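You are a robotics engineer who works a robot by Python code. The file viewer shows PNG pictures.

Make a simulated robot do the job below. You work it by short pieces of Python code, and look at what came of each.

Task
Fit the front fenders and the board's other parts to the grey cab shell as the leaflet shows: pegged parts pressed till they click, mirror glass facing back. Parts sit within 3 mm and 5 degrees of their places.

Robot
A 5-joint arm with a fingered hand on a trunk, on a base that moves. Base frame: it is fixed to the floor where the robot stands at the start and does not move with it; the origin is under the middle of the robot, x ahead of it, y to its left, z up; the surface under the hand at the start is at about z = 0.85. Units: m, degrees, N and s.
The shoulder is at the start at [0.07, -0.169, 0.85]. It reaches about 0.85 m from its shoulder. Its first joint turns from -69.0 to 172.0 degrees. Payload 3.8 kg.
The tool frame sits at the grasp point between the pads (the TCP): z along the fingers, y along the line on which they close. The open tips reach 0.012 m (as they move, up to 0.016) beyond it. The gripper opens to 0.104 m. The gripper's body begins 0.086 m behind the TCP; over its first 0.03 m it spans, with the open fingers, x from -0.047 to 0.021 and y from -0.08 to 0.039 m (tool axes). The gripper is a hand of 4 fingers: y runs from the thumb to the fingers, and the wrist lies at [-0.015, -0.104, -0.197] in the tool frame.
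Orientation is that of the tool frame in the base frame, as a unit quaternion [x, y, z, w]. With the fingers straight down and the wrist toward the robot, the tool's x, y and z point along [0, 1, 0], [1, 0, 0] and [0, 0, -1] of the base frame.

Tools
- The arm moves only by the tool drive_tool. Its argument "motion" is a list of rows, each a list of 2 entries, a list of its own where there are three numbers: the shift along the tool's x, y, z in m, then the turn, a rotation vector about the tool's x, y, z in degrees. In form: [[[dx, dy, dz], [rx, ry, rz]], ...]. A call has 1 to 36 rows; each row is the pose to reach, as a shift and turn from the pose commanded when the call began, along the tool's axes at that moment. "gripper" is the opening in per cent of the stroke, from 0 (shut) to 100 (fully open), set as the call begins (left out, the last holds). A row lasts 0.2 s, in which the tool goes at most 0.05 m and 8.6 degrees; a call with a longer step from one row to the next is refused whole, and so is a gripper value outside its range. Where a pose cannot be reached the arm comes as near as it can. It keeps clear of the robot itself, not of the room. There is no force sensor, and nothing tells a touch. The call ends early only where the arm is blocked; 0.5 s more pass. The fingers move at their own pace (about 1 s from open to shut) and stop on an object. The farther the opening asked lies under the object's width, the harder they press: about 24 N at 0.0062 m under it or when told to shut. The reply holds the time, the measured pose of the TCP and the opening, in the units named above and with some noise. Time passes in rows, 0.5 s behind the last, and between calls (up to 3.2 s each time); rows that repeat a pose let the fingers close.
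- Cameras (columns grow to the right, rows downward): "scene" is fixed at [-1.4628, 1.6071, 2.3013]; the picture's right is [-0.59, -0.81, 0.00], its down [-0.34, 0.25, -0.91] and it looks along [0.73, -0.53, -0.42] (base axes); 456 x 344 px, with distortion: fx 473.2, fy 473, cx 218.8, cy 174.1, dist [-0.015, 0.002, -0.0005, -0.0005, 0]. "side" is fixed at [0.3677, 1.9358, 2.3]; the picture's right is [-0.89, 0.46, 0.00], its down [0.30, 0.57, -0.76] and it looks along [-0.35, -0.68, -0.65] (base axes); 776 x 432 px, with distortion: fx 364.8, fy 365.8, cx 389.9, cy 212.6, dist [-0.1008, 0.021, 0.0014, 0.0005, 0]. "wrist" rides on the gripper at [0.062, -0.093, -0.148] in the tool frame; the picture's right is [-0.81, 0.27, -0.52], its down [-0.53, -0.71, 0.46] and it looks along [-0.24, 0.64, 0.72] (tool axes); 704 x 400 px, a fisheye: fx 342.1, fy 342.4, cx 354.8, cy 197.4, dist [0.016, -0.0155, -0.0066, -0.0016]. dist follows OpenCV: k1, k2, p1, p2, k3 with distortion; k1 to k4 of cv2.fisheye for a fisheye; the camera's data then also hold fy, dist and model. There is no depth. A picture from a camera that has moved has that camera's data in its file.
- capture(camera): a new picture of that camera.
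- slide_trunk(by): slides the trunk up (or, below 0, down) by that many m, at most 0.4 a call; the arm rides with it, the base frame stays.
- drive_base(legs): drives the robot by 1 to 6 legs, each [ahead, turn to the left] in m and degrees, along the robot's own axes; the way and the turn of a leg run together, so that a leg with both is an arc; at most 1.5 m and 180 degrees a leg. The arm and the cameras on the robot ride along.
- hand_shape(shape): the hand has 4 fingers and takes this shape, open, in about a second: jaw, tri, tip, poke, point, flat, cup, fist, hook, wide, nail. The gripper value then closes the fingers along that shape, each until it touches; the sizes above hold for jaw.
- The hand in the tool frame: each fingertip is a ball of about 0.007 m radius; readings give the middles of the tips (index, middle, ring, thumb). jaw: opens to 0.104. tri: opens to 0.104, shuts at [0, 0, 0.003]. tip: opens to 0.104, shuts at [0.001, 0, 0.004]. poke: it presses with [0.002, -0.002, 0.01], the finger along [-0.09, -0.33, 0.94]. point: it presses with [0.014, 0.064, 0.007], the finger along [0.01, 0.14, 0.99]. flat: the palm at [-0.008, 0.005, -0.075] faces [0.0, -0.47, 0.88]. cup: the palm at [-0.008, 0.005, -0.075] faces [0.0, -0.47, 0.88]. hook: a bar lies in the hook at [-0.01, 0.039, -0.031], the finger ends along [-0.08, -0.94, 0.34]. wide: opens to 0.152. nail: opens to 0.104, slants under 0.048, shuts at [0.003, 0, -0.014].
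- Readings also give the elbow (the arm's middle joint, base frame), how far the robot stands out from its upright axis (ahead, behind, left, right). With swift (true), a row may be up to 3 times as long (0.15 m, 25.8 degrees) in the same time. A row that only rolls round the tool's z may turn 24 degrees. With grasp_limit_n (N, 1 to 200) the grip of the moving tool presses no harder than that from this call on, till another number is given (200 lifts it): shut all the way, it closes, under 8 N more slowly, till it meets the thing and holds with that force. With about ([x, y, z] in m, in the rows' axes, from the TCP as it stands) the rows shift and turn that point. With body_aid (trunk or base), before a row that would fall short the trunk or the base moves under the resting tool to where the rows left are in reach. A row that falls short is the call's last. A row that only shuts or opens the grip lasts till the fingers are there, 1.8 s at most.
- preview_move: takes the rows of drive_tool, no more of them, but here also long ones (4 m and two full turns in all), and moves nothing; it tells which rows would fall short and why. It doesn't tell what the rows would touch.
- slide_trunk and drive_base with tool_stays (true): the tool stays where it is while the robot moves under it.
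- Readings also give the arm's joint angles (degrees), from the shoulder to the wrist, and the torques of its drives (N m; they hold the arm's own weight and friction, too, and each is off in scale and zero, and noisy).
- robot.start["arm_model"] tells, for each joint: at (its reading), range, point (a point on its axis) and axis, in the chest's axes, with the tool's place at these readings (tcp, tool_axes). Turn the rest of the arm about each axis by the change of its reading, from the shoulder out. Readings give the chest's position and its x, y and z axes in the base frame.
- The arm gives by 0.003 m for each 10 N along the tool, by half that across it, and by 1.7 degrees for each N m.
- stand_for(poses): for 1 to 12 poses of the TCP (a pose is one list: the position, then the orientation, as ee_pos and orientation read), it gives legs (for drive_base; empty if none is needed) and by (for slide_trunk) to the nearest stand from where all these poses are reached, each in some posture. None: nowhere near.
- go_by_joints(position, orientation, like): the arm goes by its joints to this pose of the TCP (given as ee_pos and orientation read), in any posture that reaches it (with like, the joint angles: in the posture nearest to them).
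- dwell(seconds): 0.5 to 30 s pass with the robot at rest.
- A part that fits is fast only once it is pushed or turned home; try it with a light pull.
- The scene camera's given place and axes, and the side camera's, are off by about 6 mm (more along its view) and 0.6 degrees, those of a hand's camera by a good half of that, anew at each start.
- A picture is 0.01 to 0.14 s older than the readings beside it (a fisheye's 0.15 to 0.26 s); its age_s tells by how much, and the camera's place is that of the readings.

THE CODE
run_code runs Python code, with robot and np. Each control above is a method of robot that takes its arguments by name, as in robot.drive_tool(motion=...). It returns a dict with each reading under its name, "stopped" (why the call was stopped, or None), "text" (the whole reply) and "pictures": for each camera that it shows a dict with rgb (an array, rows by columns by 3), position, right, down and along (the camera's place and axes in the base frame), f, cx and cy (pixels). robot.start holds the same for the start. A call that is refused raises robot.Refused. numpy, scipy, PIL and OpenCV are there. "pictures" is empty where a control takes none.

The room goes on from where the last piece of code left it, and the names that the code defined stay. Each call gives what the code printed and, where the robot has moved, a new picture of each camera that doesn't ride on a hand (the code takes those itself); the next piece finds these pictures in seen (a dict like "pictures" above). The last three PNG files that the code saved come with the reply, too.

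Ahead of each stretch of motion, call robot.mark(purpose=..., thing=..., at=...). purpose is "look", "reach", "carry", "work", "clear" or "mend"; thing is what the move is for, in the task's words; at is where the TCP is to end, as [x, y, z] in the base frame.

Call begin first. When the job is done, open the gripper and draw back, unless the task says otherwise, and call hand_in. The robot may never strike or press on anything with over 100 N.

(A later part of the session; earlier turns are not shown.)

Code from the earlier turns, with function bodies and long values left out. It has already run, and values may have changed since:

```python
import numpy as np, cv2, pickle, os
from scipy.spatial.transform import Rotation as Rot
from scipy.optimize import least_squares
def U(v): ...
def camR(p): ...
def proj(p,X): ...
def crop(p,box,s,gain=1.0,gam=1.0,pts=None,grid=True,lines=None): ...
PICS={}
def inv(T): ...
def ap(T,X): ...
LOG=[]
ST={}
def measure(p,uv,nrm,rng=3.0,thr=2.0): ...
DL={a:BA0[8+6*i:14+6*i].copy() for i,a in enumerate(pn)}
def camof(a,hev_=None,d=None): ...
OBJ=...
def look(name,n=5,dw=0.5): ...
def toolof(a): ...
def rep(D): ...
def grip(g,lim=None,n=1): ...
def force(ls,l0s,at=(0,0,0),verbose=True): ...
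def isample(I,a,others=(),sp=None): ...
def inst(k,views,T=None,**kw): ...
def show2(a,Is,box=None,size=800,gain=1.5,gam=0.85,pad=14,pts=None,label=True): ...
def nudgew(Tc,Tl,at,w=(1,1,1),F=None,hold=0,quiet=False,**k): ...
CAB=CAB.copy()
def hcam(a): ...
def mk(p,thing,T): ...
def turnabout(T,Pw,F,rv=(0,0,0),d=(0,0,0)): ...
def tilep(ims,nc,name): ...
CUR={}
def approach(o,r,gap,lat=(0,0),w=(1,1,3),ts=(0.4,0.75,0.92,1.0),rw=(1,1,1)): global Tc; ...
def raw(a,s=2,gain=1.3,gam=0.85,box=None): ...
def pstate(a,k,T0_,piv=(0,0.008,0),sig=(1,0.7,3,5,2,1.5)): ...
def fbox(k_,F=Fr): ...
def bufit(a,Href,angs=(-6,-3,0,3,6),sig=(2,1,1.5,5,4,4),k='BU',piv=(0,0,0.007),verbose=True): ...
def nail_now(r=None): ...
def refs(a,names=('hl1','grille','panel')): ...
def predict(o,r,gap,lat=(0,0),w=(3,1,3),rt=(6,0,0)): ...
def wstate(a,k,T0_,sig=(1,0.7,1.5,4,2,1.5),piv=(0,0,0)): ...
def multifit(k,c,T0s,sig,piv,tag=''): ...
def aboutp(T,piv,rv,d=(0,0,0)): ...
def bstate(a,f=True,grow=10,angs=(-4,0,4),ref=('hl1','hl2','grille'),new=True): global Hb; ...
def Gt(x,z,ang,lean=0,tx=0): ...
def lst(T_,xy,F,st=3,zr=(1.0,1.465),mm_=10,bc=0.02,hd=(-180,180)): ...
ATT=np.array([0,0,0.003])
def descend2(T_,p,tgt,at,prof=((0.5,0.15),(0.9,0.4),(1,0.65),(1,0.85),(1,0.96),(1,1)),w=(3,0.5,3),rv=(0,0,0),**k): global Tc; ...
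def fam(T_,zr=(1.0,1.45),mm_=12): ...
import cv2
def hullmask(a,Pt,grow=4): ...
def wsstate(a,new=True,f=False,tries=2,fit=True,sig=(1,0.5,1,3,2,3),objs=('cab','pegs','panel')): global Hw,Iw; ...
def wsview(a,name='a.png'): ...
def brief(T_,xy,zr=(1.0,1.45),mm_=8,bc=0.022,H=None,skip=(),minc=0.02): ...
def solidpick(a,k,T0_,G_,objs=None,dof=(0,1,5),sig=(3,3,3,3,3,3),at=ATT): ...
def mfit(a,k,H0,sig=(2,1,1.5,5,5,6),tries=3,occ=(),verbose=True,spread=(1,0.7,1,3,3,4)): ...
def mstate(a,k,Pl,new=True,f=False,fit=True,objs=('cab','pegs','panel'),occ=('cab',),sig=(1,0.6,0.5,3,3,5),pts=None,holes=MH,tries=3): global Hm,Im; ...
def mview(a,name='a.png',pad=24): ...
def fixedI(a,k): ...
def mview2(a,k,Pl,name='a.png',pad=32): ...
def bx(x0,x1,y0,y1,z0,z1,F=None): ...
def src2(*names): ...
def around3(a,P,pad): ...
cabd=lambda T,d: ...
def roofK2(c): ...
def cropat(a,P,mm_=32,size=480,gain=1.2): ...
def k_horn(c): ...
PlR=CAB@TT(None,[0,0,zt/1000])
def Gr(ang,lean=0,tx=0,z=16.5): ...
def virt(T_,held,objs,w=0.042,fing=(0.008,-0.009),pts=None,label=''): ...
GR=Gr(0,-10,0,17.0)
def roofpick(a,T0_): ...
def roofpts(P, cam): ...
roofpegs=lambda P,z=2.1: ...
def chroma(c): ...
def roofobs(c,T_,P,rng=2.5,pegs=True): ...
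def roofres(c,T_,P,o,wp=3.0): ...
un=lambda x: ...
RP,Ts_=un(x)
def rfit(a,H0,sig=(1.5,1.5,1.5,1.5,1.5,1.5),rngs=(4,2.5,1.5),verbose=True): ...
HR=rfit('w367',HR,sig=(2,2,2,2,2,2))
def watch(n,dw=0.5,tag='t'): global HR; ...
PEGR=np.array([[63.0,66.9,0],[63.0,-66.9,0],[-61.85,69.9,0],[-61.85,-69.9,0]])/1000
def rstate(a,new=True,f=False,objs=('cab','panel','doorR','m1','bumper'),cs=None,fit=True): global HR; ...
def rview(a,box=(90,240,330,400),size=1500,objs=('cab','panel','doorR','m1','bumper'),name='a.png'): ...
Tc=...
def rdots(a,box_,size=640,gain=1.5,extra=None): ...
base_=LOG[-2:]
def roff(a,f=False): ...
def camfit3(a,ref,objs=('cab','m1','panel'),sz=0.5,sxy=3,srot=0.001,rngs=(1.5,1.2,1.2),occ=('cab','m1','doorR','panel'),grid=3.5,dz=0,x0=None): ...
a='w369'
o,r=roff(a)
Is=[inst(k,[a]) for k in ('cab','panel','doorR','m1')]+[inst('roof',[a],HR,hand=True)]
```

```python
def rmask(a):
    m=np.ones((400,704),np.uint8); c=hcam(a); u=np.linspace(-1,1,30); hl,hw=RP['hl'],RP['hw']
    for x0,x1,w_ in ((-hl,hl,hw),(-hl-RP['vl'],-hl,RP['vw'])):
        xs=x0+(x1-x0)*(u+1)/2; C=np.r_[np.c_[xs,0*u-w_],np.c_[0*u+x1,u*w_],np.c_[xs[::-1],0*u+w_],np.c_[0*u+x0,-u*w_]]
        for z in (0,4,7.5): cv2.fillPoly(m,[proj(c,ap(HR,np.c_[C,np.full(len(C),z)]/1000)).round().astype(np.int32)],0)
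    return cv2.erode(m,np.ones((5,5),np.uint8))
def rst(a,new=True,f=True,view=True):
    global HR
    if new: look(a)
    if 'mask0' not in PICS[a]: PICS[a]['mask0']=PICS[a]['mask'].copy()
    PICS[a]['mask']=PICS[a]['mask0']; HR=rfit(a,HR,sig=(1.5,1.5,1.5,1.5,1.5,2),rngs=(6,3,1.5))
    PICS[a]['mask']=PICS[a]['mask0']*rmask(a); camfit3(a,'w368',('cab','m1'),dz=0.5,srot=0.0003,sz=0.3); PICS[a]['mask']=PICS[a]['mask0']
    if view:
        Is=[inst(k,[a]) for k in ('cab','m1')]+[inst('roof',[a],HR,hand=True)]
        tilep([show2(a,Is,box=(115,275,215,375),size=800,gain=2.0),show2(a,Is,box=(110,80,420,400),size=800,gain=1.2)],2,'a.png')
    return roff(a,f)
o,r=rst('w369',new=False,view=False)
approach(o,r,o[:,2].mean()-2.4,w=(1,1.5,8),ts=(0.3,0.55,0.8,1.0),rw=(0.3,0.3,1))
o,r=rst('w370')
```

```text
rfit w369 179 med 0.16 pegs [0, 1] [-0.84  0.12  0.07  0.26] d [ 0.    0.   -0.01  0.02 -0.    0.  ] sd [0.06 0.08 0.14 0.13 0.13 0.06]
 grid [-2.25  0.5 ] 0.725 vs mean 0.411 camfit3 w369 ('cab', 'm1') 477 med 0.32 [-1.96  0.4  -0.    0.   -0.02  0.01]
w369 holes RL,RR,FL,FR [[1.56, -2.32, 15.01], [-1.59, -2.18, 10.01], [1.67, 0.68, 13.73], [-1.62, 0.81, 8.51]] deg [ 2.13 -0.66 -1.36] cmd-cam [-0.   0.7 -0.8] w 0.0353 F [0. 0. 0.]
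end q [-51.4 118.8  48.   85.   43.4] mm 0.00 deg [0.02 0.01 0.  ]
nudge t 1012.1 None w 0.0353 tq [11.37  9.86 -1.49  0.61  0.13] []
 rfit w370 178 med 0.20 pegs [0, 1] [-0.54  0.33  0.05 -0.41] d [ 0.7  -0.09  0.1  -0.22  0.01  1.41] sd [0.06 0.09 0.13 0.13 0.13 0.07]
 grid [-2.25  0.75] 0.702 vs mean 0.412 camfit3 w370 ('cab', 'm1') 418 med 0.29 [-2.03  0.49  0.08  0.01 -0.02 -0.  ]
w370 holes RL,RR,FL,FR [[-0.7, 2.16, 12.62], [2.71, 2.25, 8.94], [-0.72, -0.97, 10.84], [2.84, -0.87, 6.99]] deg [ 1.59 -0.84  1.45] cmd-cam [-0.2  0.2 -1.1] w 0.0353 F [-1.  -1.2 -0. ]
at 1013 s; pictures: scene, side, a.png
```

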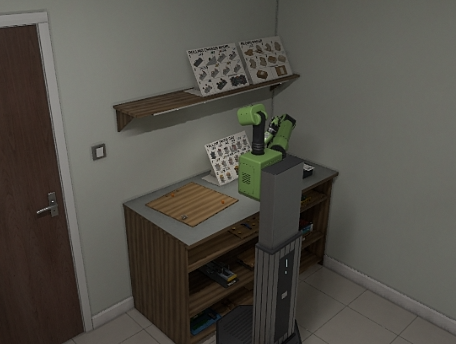

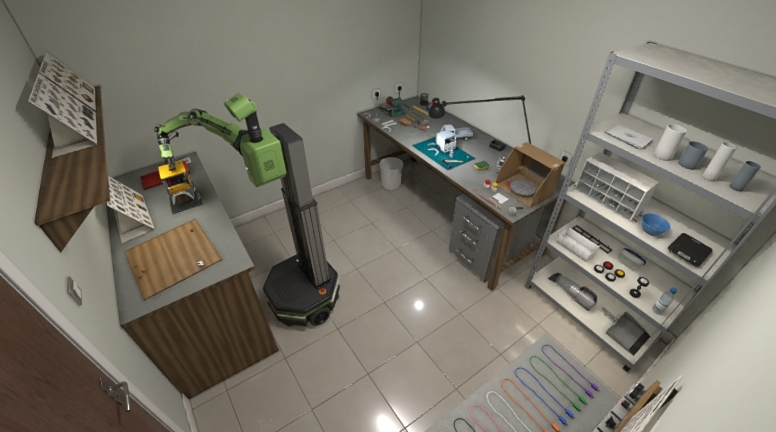

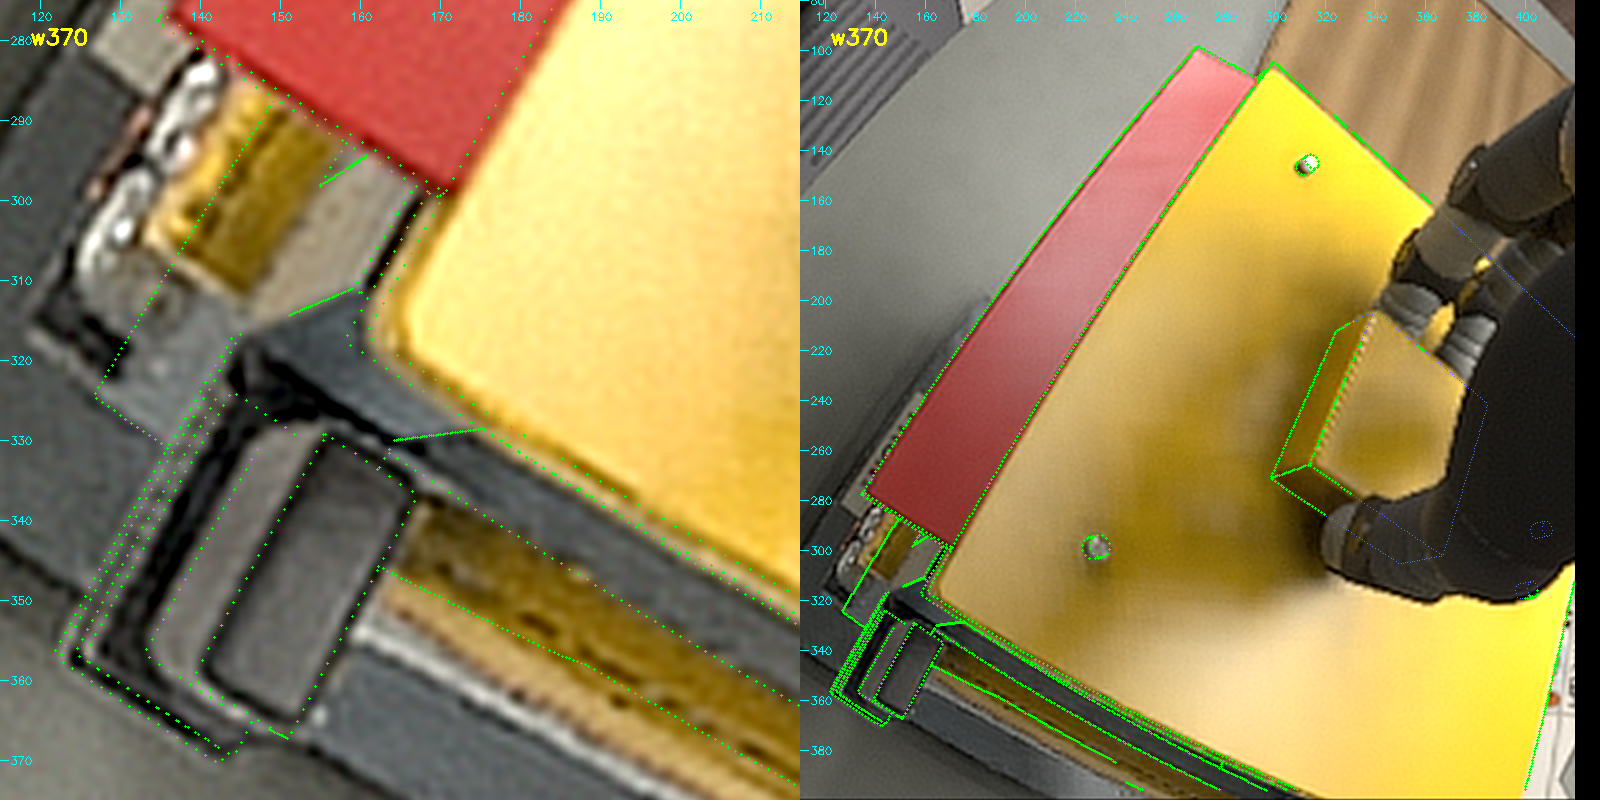

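```python
for l in LOG[-14:]:
    print(l['t'],l['gripper_width'],(np.array(l['fingertips'])[[0,1,3]]*1000).round(1).tolist())
print(rep(inv(HR)@inv(GR))); watch(8)
```

```text
1001.2 0.0351 [[8.1, 25.4, 3.5], [-9.5, 26.8, 4.7], [-0.9, -27.2, 3.7]]
1001.8 0.0351 [[8.1, 25.4, 3.5], [-9.5, 26.1, 3.9], [-0.9, -27.2, 3.7]]
1002.3 0.0351 [[8.1, 25.4, 3.5], [-9.5, 26.1, 3.9], [-0.9, -27.2, 3.7]]
1002.8 0.0351 [[8.1, 25.4, 3.5], [-9.5, 26.1, 3.9], [-0.9, -27.2, 3.7]]
1003.3 0.0351 [[8.1, 25.4, 3.5], [-9.5, 26.1, 3.9], [-0.9, -27.2, 3.7]]
1003.8 0.0351 [[8.1, 25.4, 3.5], [-9.5, 26.1, 3.9], [-0.9, -27.2, 3.7]]
1004.3 0.0349 [[9.1, 26.0, 4.2], [-8.6, 26.5, 4.3], [0.1, -27.2, 2.9]]
1006.2 0.0349 [[9.1, 26.0, 4.2], [-8.6, 26.5, 4.3], [0.1, -27.2, 2.9]]
1008.6 0.0349 [[9.1, 26.0, 4.2], [-8.6, 26.5, 4.3], [0.1, -27.2, 2.9]]
1009.1 0.0349 [[9.1, 26.0, 4.2], [-8.6, 26.5, 4.3], [0.1, -27.2, 2.9]]
1010.7 0.0353 [[9.3, 26.1, 3.1], [-10.2, 25.1, 3.4], [0.1, -27.2, 2.9]]
1011.2 0.0353 [[9.3, 26.1, 3.1], [-10.2, 25.1, 3.4], [0.1, -27.2, 2.9]]
1012.1 0.0353 [[9.3, 26.1, 3.1], [-10.2, 25.1, 3.4], [-0.9, -27.1, 3.0]]
1012.6 0.0353 [[9.3, 26.1, 3.1], [-10.2, 25.1, 3.4], [-0.9, -27.1, 3.0]]
(array([-2.19, -0.62,  2.19]), array([-0.44,  0.05,  0.23]))
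1013.1 0.0353 [[9.3, 26.1, 3.1], [-10.2, 25.1, 3.4], [-0.9, -27.1, 3.0]] [-2.19 -0.61  2.27] [-0.34 -0.01  0.21]
1013.6 0.0353 [[9.3, 26.1, 3.1], [-10.2, 25.1, 3.4], [-0.9, -27.1, 3.0]] [-2.19 -0.61  2.17] [-0.4   0.01  0.21]
1014.1 0.0353 [[9.3, 26.1, 3.1], [-10.2, 25.1, 3.4], [-0.9, -27.1, 3.0]] [-2.19 -0.63  2.19] [-0.41  0.01  0.2 ]
1014.7 0.0353 [[9.3, 26.1, 3.1], [-10.2, 25.1, 3.4], [-0.9, -27.1, 3.0]] [-2.19 -0.61  2.18] [-0.42  0.03  0.22]
1015.2 0.0353 [[9.3, 26.1, 3.1], [-10.2, 25.1, 3.4], [-0.9, -27.1, 3.0]] [-1.98 -0.59  2.1 ] [-0.34 -0.15  0.58]
1015.7 0.0353 [[9.3, 26.1, 3.1], [-10.2, 25.1, 3.4], [-0.9, -27.1, 3.0]] [-1.98 -0.57  2.11] [-0.34 -0.18  0.58]
1016.2 0.0353 [[9.3, 26.1, 3.1], [-10.2, 25.1, 3.4], [-0.9, -27.1, 3.0]] [-1.98 -0.55  2.07] [-0.33 -0.17  0.6 ]
1016.7 0.0353 [[9.3, 26.1, 3.1], [-10.2, 25.1, 3.4], [-0.9, -27.1, 3.0]] [-1.98 -0.58  2.1 ] [-0.34 -0.18  0.59]
at 1017 s; pictures: scene, side
```

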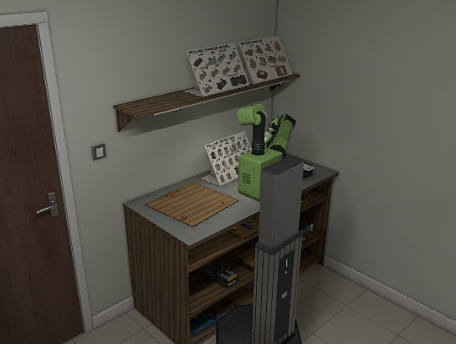

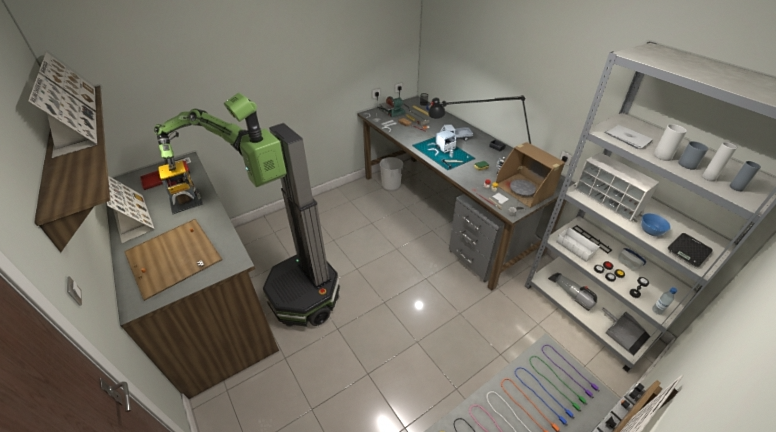

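```python
NP=[371]
def nxt(): a='w%d'%NP[0]; NP[0]+=1; return a
def rq(dw=0):
    a=nxt(); look(a,n=4,dw=dw); return rst(a,new=False,view=False)
def rmove(o,r,dz,prof=((0.7,0.3),(1,0.8),(1,1),(1,1)),g=1.0):
    global Tc
    e=(o[[1,3],:2].mean(0)*0.5+o[:,:2].mean(0)*0.5); Pm=ap(toolof(CUR['a'])@HR,PEGR[[1,3]].mean(0)*0.5+PEGR.mean(0)*0.5); at=ap(inv(toolof(CUR['a'])),Pm); Tk=Tc.copy(); Pp=ap(Tk,at)
    Tc=nudgew(Tc,[turnabout(Tk,Pp,CAB,rv=np.array([0,0,-r[2]*u*g]),d=np.array([-e[0]*u*g,-e[1]*u*g,dz*v])) for u,v in prof],at,w=(1,1.5,8),F=CAB,quiet=True)
o,r=rq(); mk('work','roof',PlR@inv(HR)); done=False
for it in range(4):
    err=np.linalg.norm(o[[1,3],:2],axis=1).max(); print('err',err.round(2))
    if err<0.6 and o[3,2]<6.6:
        base_=LOG[-2:]; rmove(o,r,-(o[3,2]-1.2),prof=((1,0.2),(1,0.6),(1,1),(1,1)),g=0.7); done=True; break
    rmove(o,r,-(o[:,2].min()-5.8)); o,r=rq()
if done: o,r=rst(nxt())
print(done)
```

```text
rfit w371 178 med 0.19 pegs [0, 1] [-0.56  0.12  0.35  0.06] d [-0.02 -0.   -0.01  0.03 -0.05  0.01] sd [0.07 0.09 0.18 0.21 0.21 0.07]
 grid [-2.25  0.  ] 0.711 vs mean 0.411 camfit3 w371 ('cab', 'm1') 411 med 0.34 [-2.28  0.22  0.04  0.02 -0.02 -0.01]
w371 holes RL,RR,FL,FR [[-0.74, 1.44, 12.25], [1.82, 1.51, 8.73], [-0.77, -0.92, 10.88], [1.91, -0.84, 7.2]] deg [ 1.51 -0.65  1.09] cmd-cam [ 0.1  0.5 -0.9] w 0.0353 F [-0.6 -0.6 -0.1]
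err 2.36
 rfit w372 178 med 0.21 pegs [0, 1] [-0.61  0.29  0.48  0.47] d [ 0.13 -0.06  0.1   0.06  0.16 -0.26] sd [0.07 0.09 0.19 0.21 0.21 0.07]
 grid [-1.75  0.25] 0.702 vs mean 0.421 camfit3 w372 ('cab', 'm1') 391 med 0.43 [-1.64  0.17  0.06  0.02 -0.02 -0.  ]
w372 holes RL,RR,FL,FR [[0.2, -1.41, 9.64], [-0.05, -1.35, 5.58], [0.21, -1.16, 9.44], [-0.06, -1.1, 5.2]] deg [ 1.74 -0.14 -0.11] cmd-cam [-0.   1.6  0.2] w 0.0355 F [-0.2  0.  -0.6]
err 1.35
 rfit w373 178 med 0.18 pegs [0, 1] [-0.65  0.33  0.41  0.67] d [-0.02 -0.09 -0.03  0.12 -0.05  0.02] sd [0.07 0.09 0.18 0.21 0.21 0.07]
 grid [-3.25 -1.25] 0.673 vs mean 0.416 camfit3 w373 ('cab', 'm1') 411 med 0.34 [-2.91 -0.49 -0.08 -0.   -0.    0.  ]
w373 holes RL,RR,FL,FR [[0.14, 0.71, 10.82], [0.05, 0.79, 6.42], [0.14, 0.82, 10.38], [0.04, 0.9, 5.78]] deg [ 1.88 -0.25 -0.05] cmd-cam [-0.1  0.7  0. ] w 0.0355 F [-0.1  0.1 -0.1]
err 0.9
 rfit w374 178 med 0.17 pegs [0, 1] [-0.67  0.31  0.47  0.55] d [-0.01  0.06 -0.02  0.02 -0.07  0.  ] sd [0.07 0.09 0.18 0.2  0.21 0.06]
 grid [-2.5  -0.25] 0.689 vs mean 0.401 camfit3 w374 ('cab', 'm1') 410 med 0.34 [-2.4  -0.    0.02  0.01 -0.01 -0.  ]
w374 holes RL,RR,FL,FR [[0.84, 0.86, 11.19], [0.71, 0.93, 6.87], [0.85, 1.01, 10.56], [0.71, 1.08, 6.05]] deg [ 1.85 -0.34 -0.06] cmd-cam [-0.9 -0.3 -0.4] w 0.0355 F [-0.3 -0.3  0.3]
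err 1.29
 rfit w375 178 med 0.17 pegs [0, 1] [-0.6   0.32  0.16  0.4 ] d [-0.02  0.02  0.02 -0.07  0.05 -0.07] sd [0.07 0.08 0.16 0.17 0.18 0.06]
 grid [-1.5   0.75] 0.692 vs mean 0.423 camfit3 w375 ('cab', 'm1') 412 med 0.33 [-1.24  0.67  0.04  0.01 -0.02  0.01]
w375 holes RL,RR,FL,FR [[-0.07, -0.11, 9.67], [-0.47, -0.04, 5.45], [-0.06, 0.27, 9.4], [-0.47, 0.34, 4.98]] deg [ 1.81 -0.17 -0.17] cmd-cam [-0.7 -0.4  0.7] w 0.0355 F [-0.  -0.2 -0.2]
False
at 1021 s; pictures: scene, side
```

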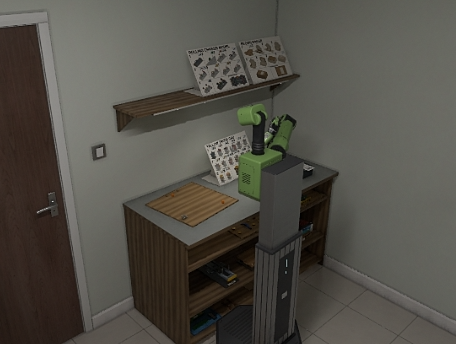

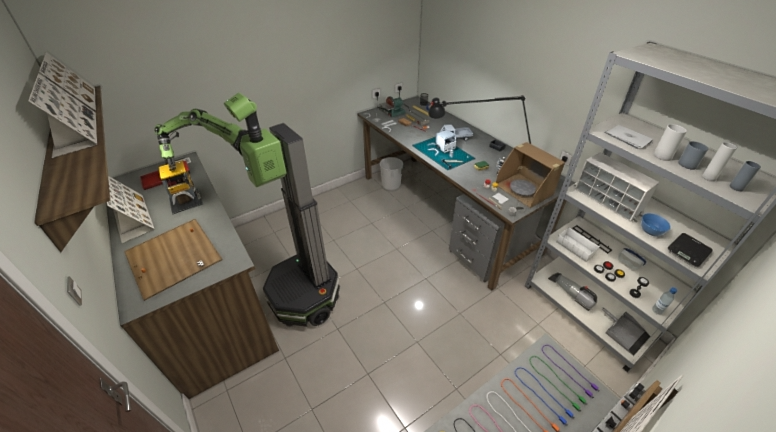

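```python
base_=LOG[-2:]; rmove(o,r,-4.6,prof=((1,0.25),(1,0.6),(1,1),(1,1)),g=0.6)
o,r=rst(nxt())
```

```text
rfit w376 176 med 0.28 pegs [0, 1] [-0.51  0.19  0.25  0.04] d [-0.35  0.06 -0.07 -0.95  0.44  3.59] sd [0.06 0.11 0.18 0.19 0.19 0.07]
 grid [-1.25  0.25] 0.720 vs mean 0.446 camfit3 w376 ('cab', 'm1') 366 med 0.34 [-1.    0.32 -0.04 -0.   -0.02  0.01]
w376 holes RL,RR,FL,FR [[-5.8, 2.91, 3.92], [2.92, 3.2, 2.84], [-5.73, -5.23, 4.1], [3.38, -4.93, 2.97]] deg [0.46 0.09 3.74] cmd-cam [ 0.1  0.8 -0.3] w 0.0344 F [-1.1 -0.9 -4.1]
at 1022 s; pictures: scene, side, a.png
```

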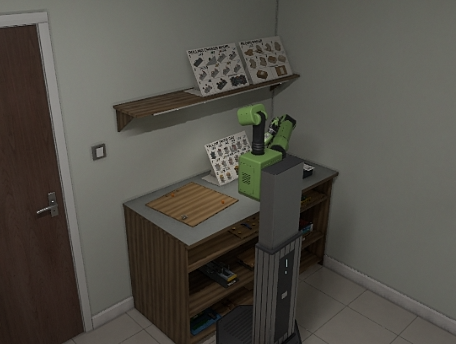

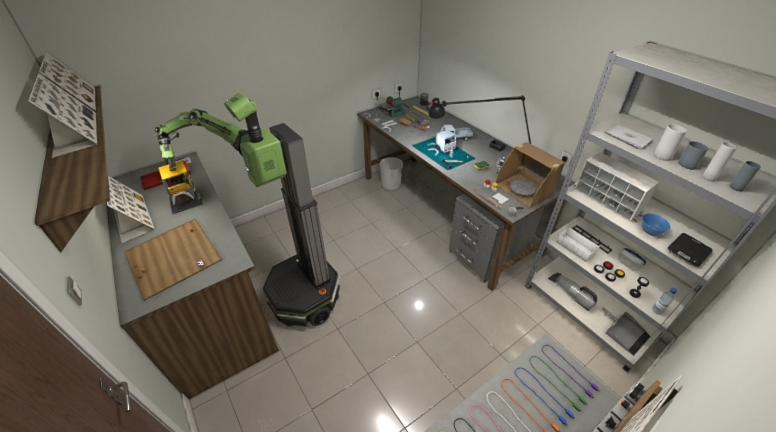

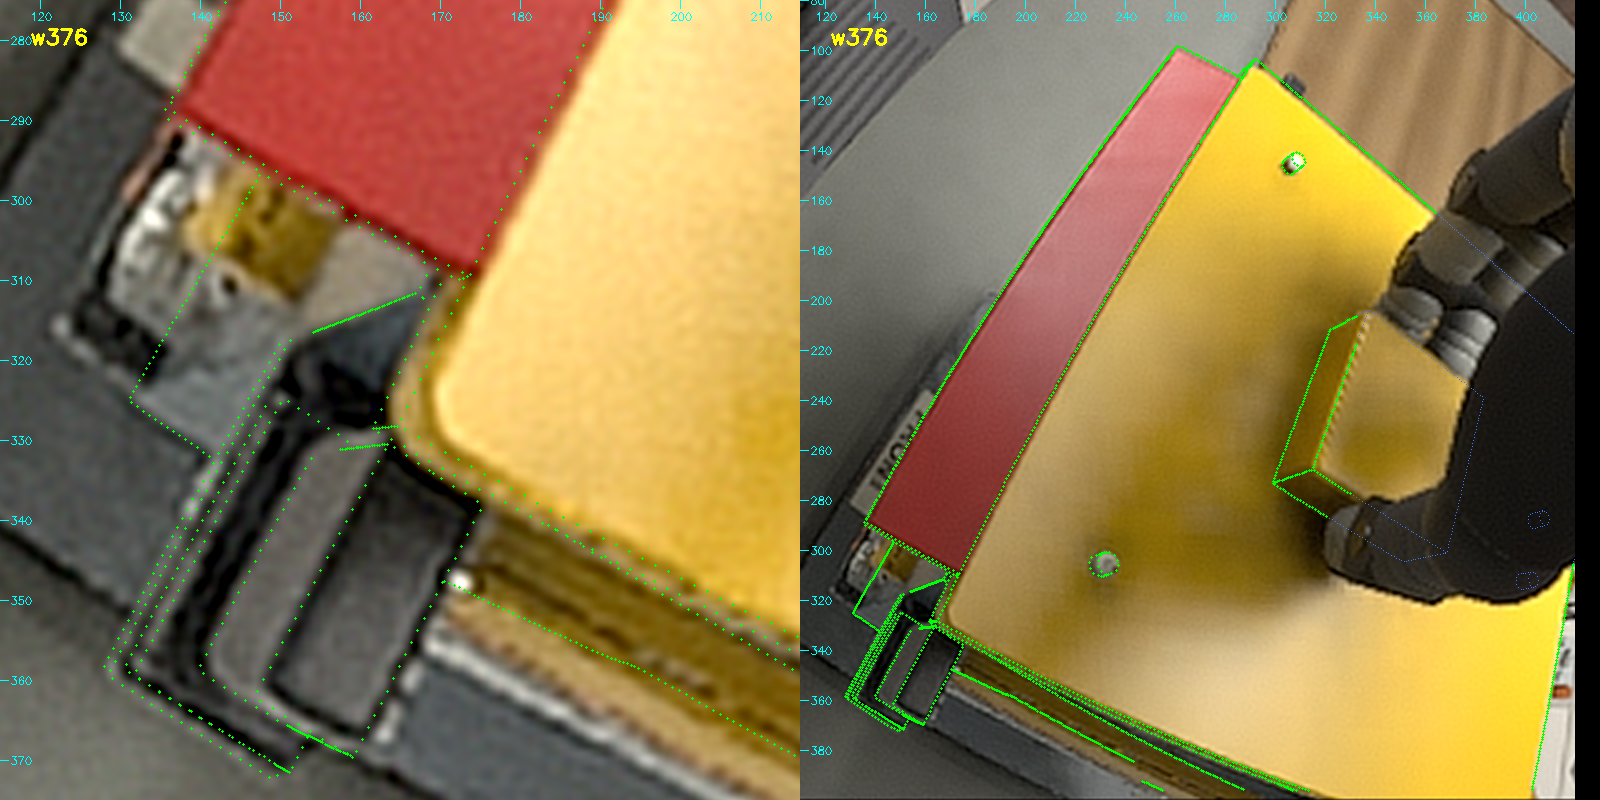

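```python
mk('mend','roof',PlR@inv(HR))
grip(37,200,n=2)
print(rep(inv(HR)@inv(GR))); watch(8)
o,r=rq()
```

```text
grip t 1023.3 w 0.0418 tips [0.0087, 0.0262, 0.0045] [-0.0009, -0.0301, 0.0027] None
(array([-1.61, -0.53,  2.13]), array([ 0.45, -0.65, -2.69]))
1023.8 0.0389 [[9.3, 26.7, 3.3], [-7.0, 26.6, 3.8], [-1.3, -28.0, 2.9]] [-2.12 -0.56  1.74] [ 0.78 -0.88 -2.73]
1024.3 0.0402 [[9.3, 26.7, 3.3], [-7.0, 26.6, 3.8], [-0.8, -29.8, 2.7]] [-2.08 -0.15  2.07] [ 0.69 -0.75 -2.66]
1024.8 0.0392 [[9.3, 26.7, 3.3], [-7.0, 26.6, 3.8], [-0.8, -29.8, 2.7]] [-2.09 -0.06  1.98] [ 0.79 -0.79 -2.66]
1025.3 0.041 [[8.6, 26.4, 2.8], [-7.0, 26.6, 3.8], [-2.0, -28.8, 4.2]] [-2.11 -0.06  2.14] [ 0.8  -0.75 -2.71]
1025.8 0.0394 [[8.0, 25.7, 4.2], [-8.7, 25.8, 3.0], [-2.0, -28.8, 4.2]] [-2.56  0.07  2.  ] [ 0.68 -0.62 -2.68]
1026.3 0.0396 [[7.9, 26.1, 4.1], [-8.3, 26.3, 4.5], [-2.0, -28.8, 4.2]] [-2.33  0.07  1.82] [ 1.25 -1.03 -2.68]
1026.8 0.0396 [[7.9, 26.1, 4.1], [-8.3, 26.3, 4.5], [-2.0, -28.8, 4.2]] [-2.26 -0.14  1.93] [ 0.66 -0.69 -2.68]
1027.3 0.0396 [[7.9, 26.1, 4.1], [-8.3, 26.3, 4.5], [-2.0, -28.8, 4.2]] [-2.25 -0.13  1.96] [ 0.67 -0.74 -2.7 ]
 rfit w377 177 med 0.25 pegs [0, 1] [-0.37  0.39  0.04 -0.07] d [-0.01 -0.02  0.03  0.01 -0.02 -0.01] sd [0.05 0.1  0.14 0.12 0.12 0.07]
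 grid [-1.  0.] 0.687 vs mean 0.449 camfit3 w377 ('cab', 'm1') 365 med 0.32 [-0.9   0.05 -0.02  0.01 -0.02  0.01]
w377 holes RL,RR,FL,FR [[-5.6, 2.77, 3.02], [2.74, 3.04, 2.03], [-5.54, -5.01, 3.23], [3.16, -4.73, 2.2]] deg [0.42 0.1  3.57] cmd-cam [0.7 0.4 0.8] w 0.0396 F [ 1.   0.7 -5. ]
at 1027 s; pictures: scene, side
```

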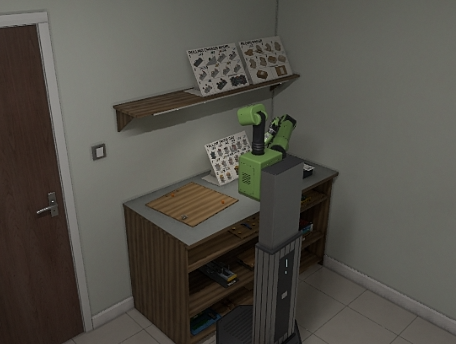

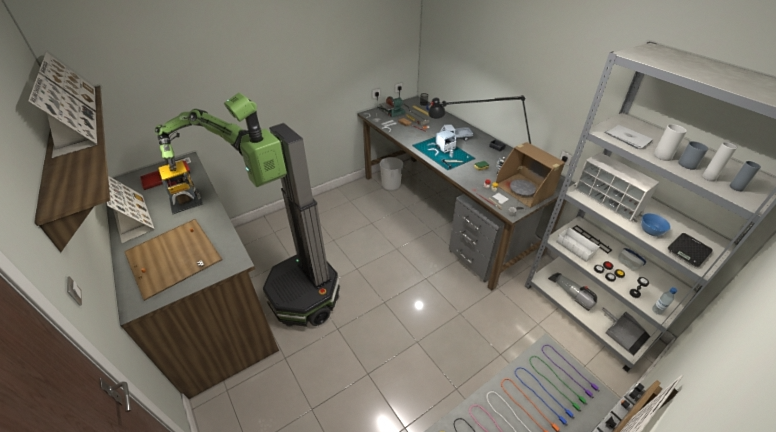

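```python
def rslide(o,r,g=1.0,gr=None,dz=0,n=3,extra=(0,0)):
    global Tc
    gr=g if gr is None else gr; e=o[:,:2].mean(0)*g-np.array(extra); at=CUR['at']; Tk=Tc.copy(); Pp=ap(Tk,at)
    Tc=nudgew(Tc,[turnabout(Tk,Pp,CAB,rv=np.array([0,0,-r[2]*u*gr]),d=np.array([-e[0]*u,-e[1]*u,dz*min(1,2*u)])) for u in list(np.arange(1,n+1)/n)+[1]],at,w=(4,4,4),F=CAB,quiet=False)
rslide(o,r,g=1.0,gr=0.9,dz=0.3,n=4)
o,r=rst(nxt())
```

```text
end q [-50.3 117.7  49.8  82.4  46.5] mm 0.01 deg [0.67 0.36 0.24]
nudge t 1028.6 None w 0.0395 tq [10.8   9.9  -1.53  0.43  0.08] []
 rfit w378 176 med 0.27 pegs [0, 1] [-0.39  0.15 -0.09 -1.02] d [ 0.66  0.19  0.22 -0.78 -0.01  2.19] sd [0.06 0.11 0.16 0.15 0.14 0.08]
 grid [-1.   -0.25] 0.708 vs mean 0.452 camfit3 w378 ('cab', 'm1') 337 med 0.39 [-1.09  0.04  0.01  0.02 -0.01  0.  ]
w378 holes RL,RR,FL,FR [[-1.96, 2.35, 4.2], [4.79, 2.52, 3.81], [-1.95, -3.95, 5.05], [5.1, -3.77, 4.65]] deg [0.16 0.39 2.89] cmd-cam [-0.1  1.2 -0.5] w 0.0395 F [-0.1 -0.4 -1.7]
at 1029 s; pictures: scene, side, a.png
```

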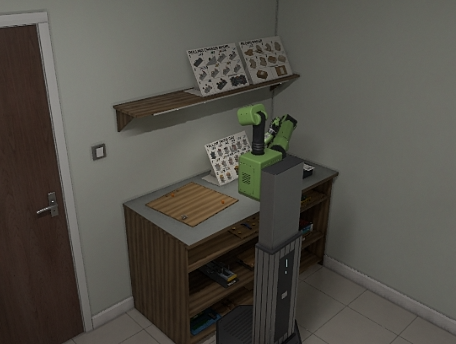

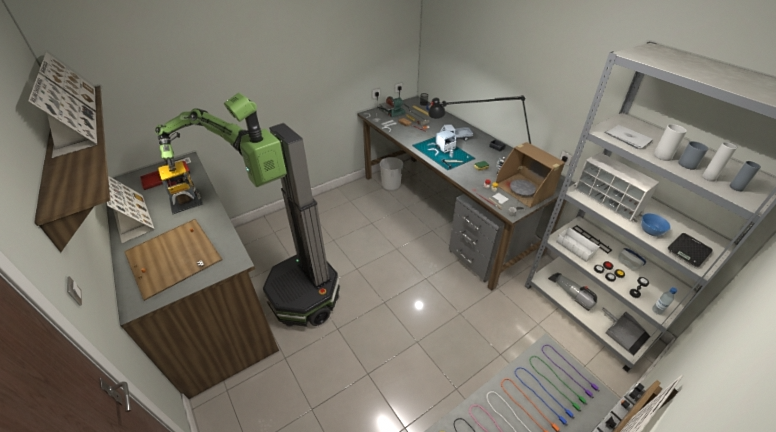

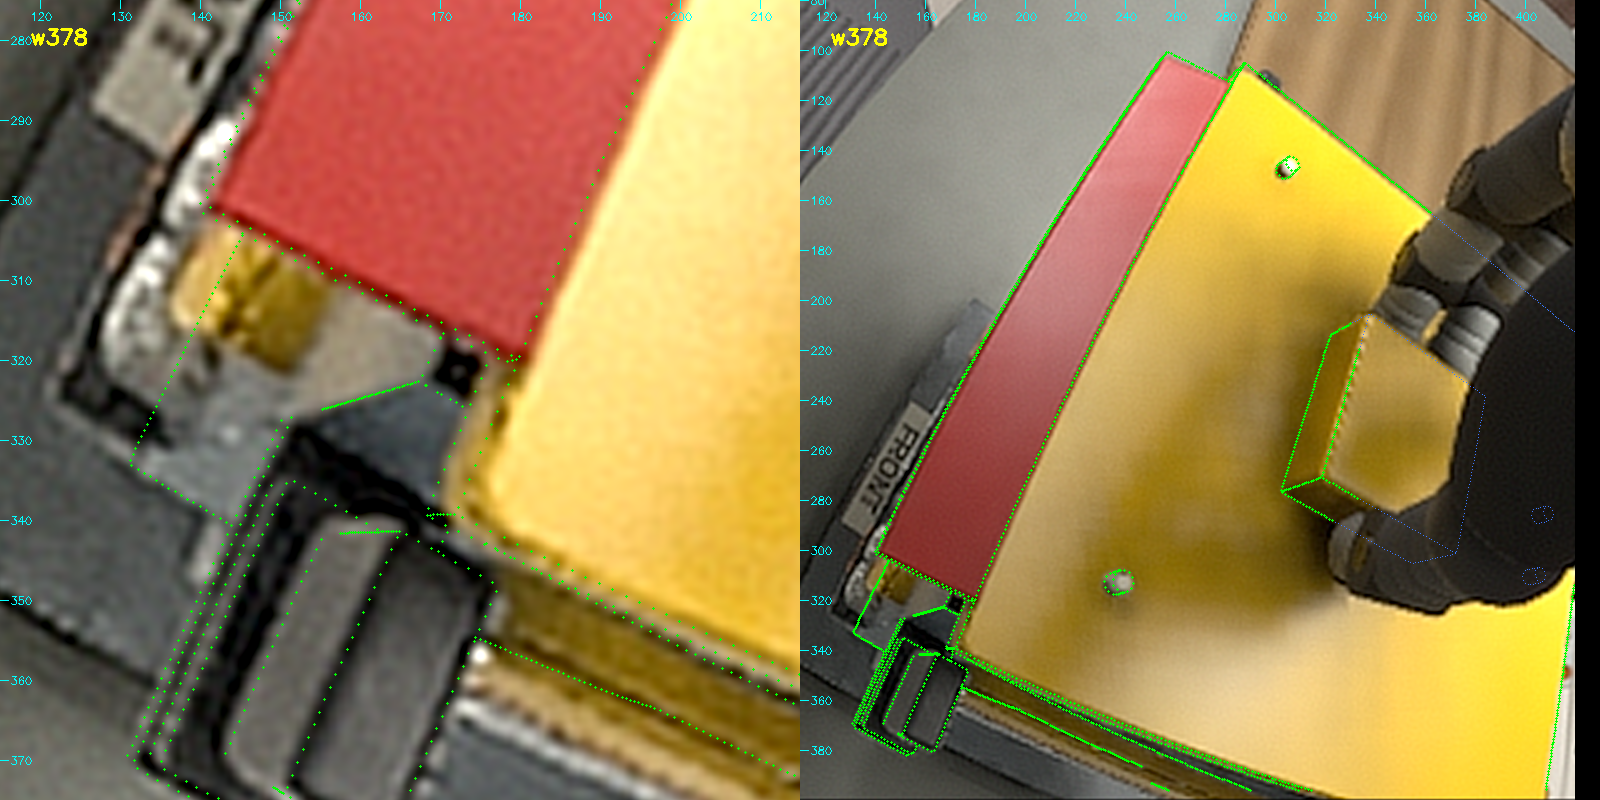

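```python
rslide(o,r,g=0.9,gr=2.0/r[2],dz=0,n=3)
o,r=rst(nxt())
```

```text
end q [-49.6 117.1  50.3  81.9  48.1] mm 0.02 deg [0.79 0.42 0.3 ]
nudge t 1030.4 None w 0.0387 tq [10.    9.66 -1.58  0.51  0.03] []
 rfit w379 175 med 0.19 pegs [0, 1] [-0.5   0.27 -0.   -0.22] d [-0.15  0.25  0.07 -0.01 -0.01 -0.32] sd [0.05 0.09 0.14 0.12 0.12 0.06]
 grid [-2.   -0.25] 0.682 vs mean 0.405 camfit3 w379 ('cab', 'm1') 402 med 0.34 [-1.95 -0.13  0.03  0.01 -0.02 -0.  ]
w379 holes RL,RR,FL,FR [[0.05, 1.53, 3.63], [1.79, 1.55, 1.86], [0.03, -0.12, 5.71], [1.85, -0.1, 3.86]] deg [0.75 0.94 0.75] cmd-cam [-1.   0.5  0.2] w 0.0395 F [-0.5 -0.6 -2.1]
at 1031 s; pictures: scene, side, a.png
```

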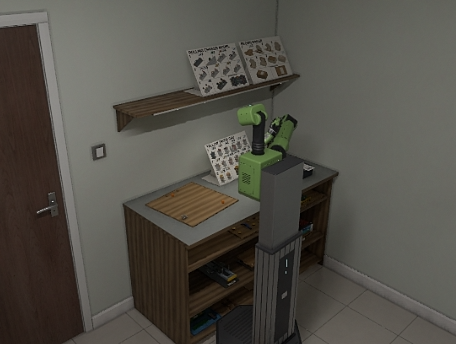

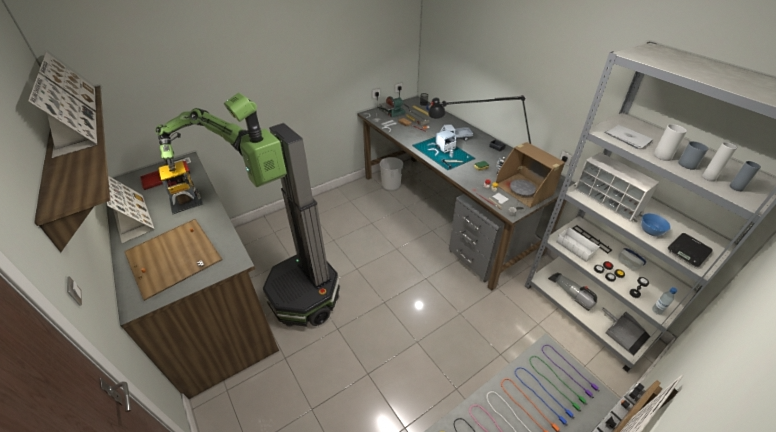

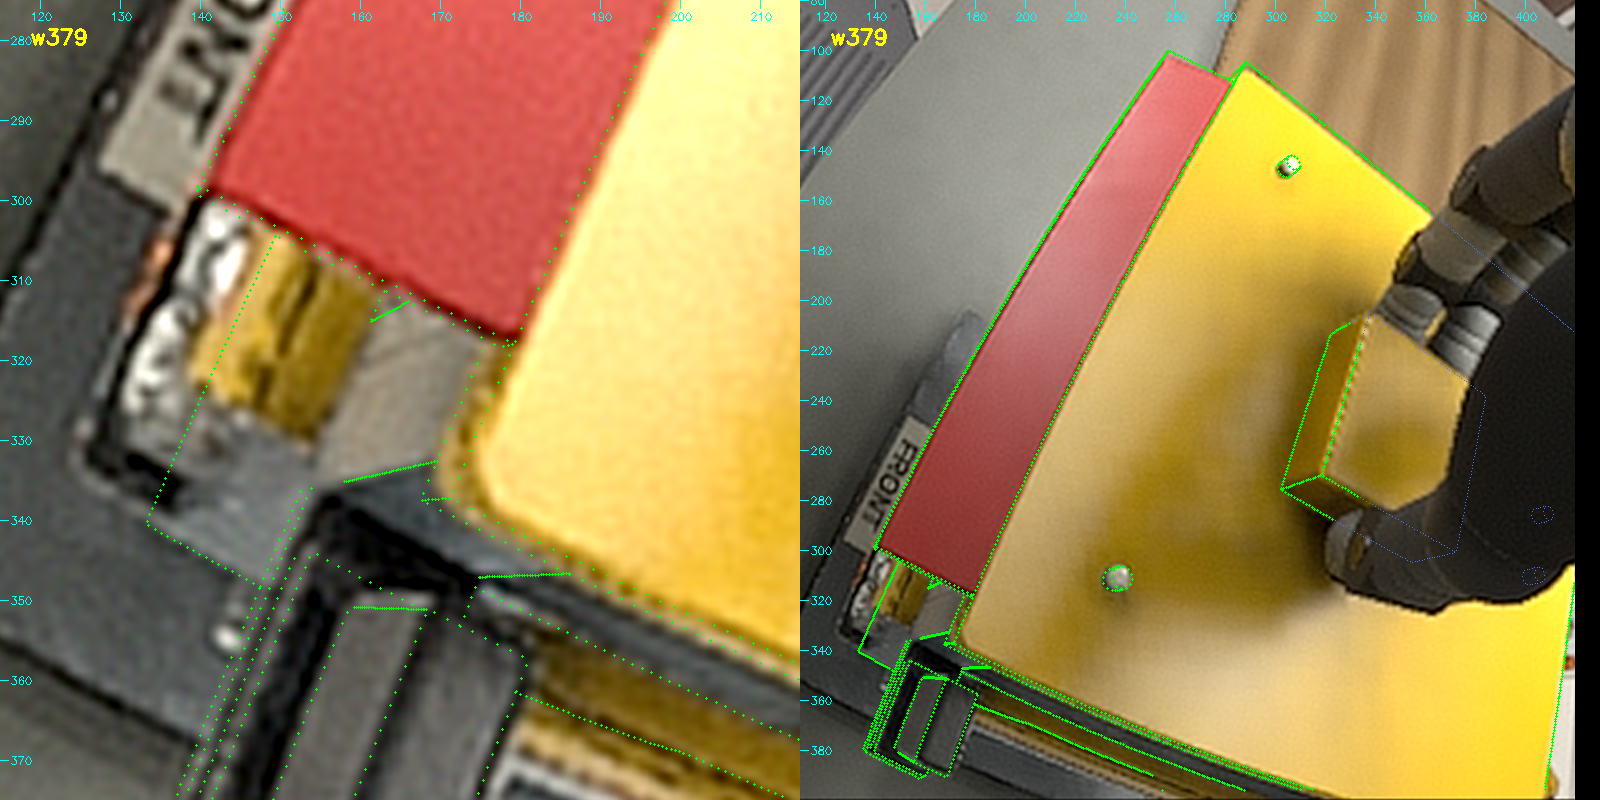

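```python
rslide(o,r,g=1.0,gr=1.0,dz=-0.3,n=3)
o,r=rst(nxt())
```

```text
end q [-49.5 116.8  50.3  81.8  48.6] mm 0.01 deg [0.27 0.14 0.1 ]
nudge t 1032.4 None w 0.0397 tq [ 8.77 10.17 -1.21  0.13  0.03] []
 rfit w380 178 med 0.22 pegs [0, 1] [-0.69  0.18  0.08 -0.37] d [ 0.3   0.05  0.09 -0.45 -0.02  0.16] sd [0.05 0.09 0.16 0.14 0.14 0.06]
 grid [-1.25  1.25] 0.700 vs mean 0.427 camfit3 w380 ('cab', 'm1') 411 med 0.29 [-1.34  1.45  0.05 -0.   -0.02  0.  ]
w380 holes RL,RR,FL,FR [[-0.64, 1.2, 4.1], [0.95, 1.22, 2.46], [-0.66, -0.31, 5.69], [1.01, -0.29, 3.98]] deg [0.7  0.72 0.69] cmd-cam [-0.8  0.1 -0.3] w 0.0397 F [ 0.8  0.7 -5.3]
at 1033 s; pictures: scene, side, a.png
```

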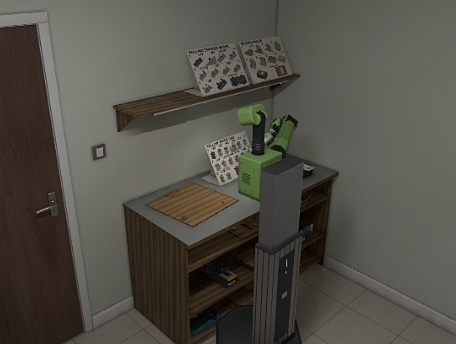

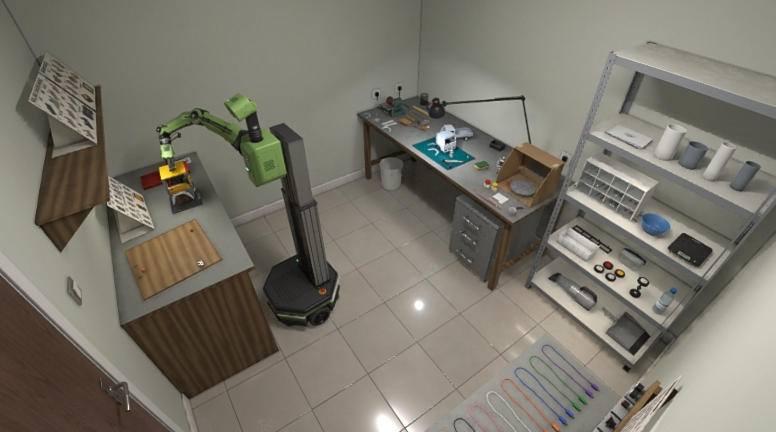

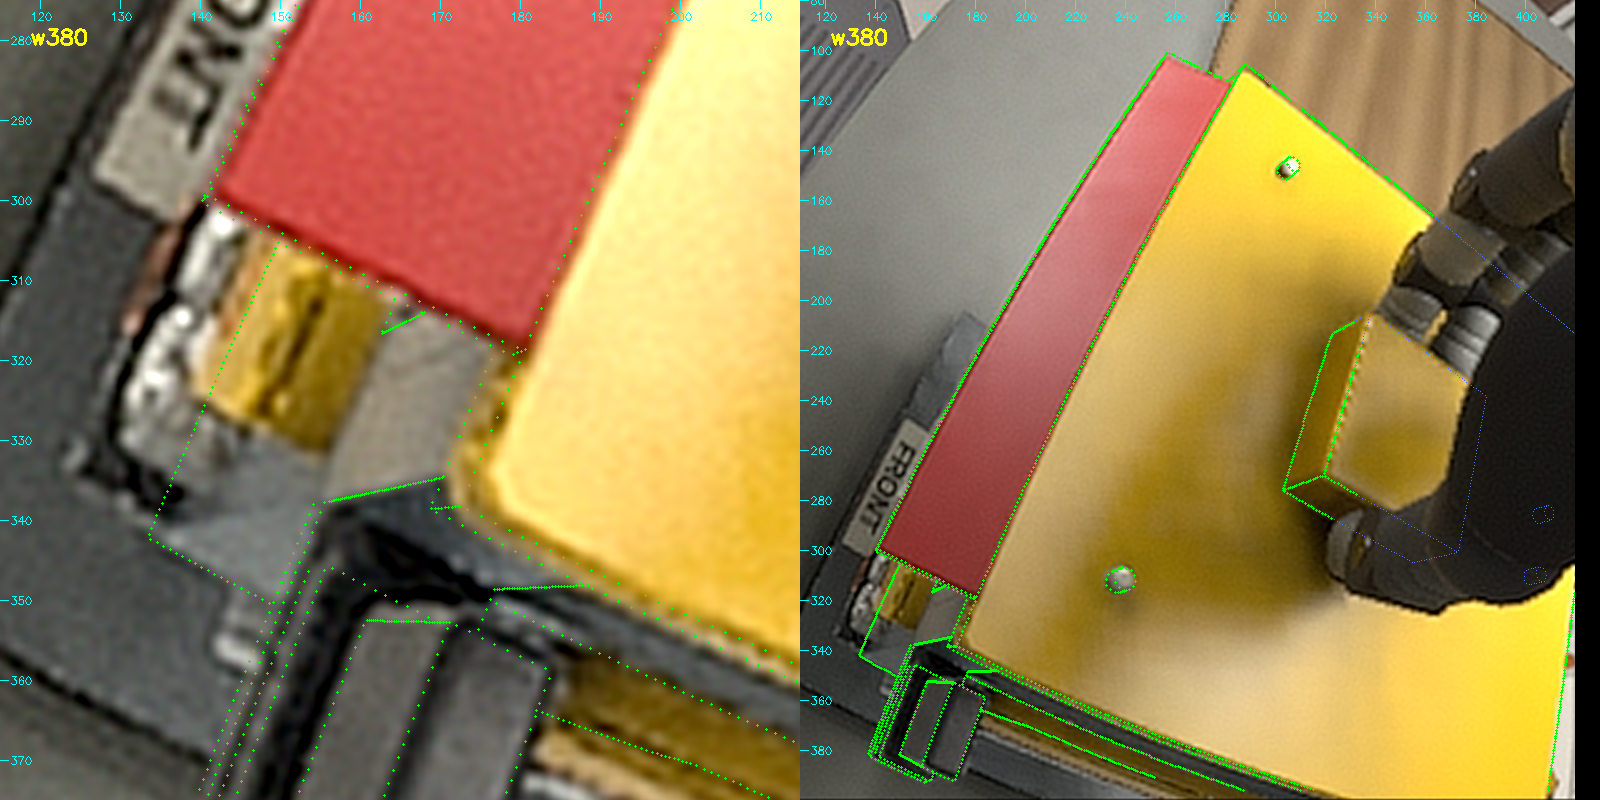

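```python
rslide(o,r,g=0.7,gr=1.0/r[2],dz=0.0,n=3)
o,r=rst(nxt())
```

```text
end q [-49.2 116.5  50.5  81.5  49.4] mm 0.01 deg [0.26 0.14 0.1 ]
nudge t 1034.2 None w 0.04 tq [ 9.1   9.62 -1.19  0.35  0.14] []
 rfit w381 177 med 0.20 pegs [0, 1] [-0.62  0.25  0.07 -0.26] d [-0.15  0.09  0.09 -0.29 -0.39  0.7 ] sd [0.05 0.09 0.15 0.14 0.13 0.06]
 grid [-1.   0.5] 0.706 vs mean 0.436 camfit3 w381 ('cab', 'm1') 418 med 0.34 [-1.23  0.65  0.04 -0.01 -0.02  0.  ]
w381 holes RL,RR,FL,FR [[-1.03, 0.74, 5.23], [0.45, 0.76, 3.99], [-1.05, -0.65, 6.55], [0.5, -0.63, 5.25]] deg [0.53 0.6  0.64] cmd-cam [-0.5  0.2 -1.4] w 0.0399 F [-0.1  0.1 -5.3]
at 1035 s; pictures: scene, side, a.png
```

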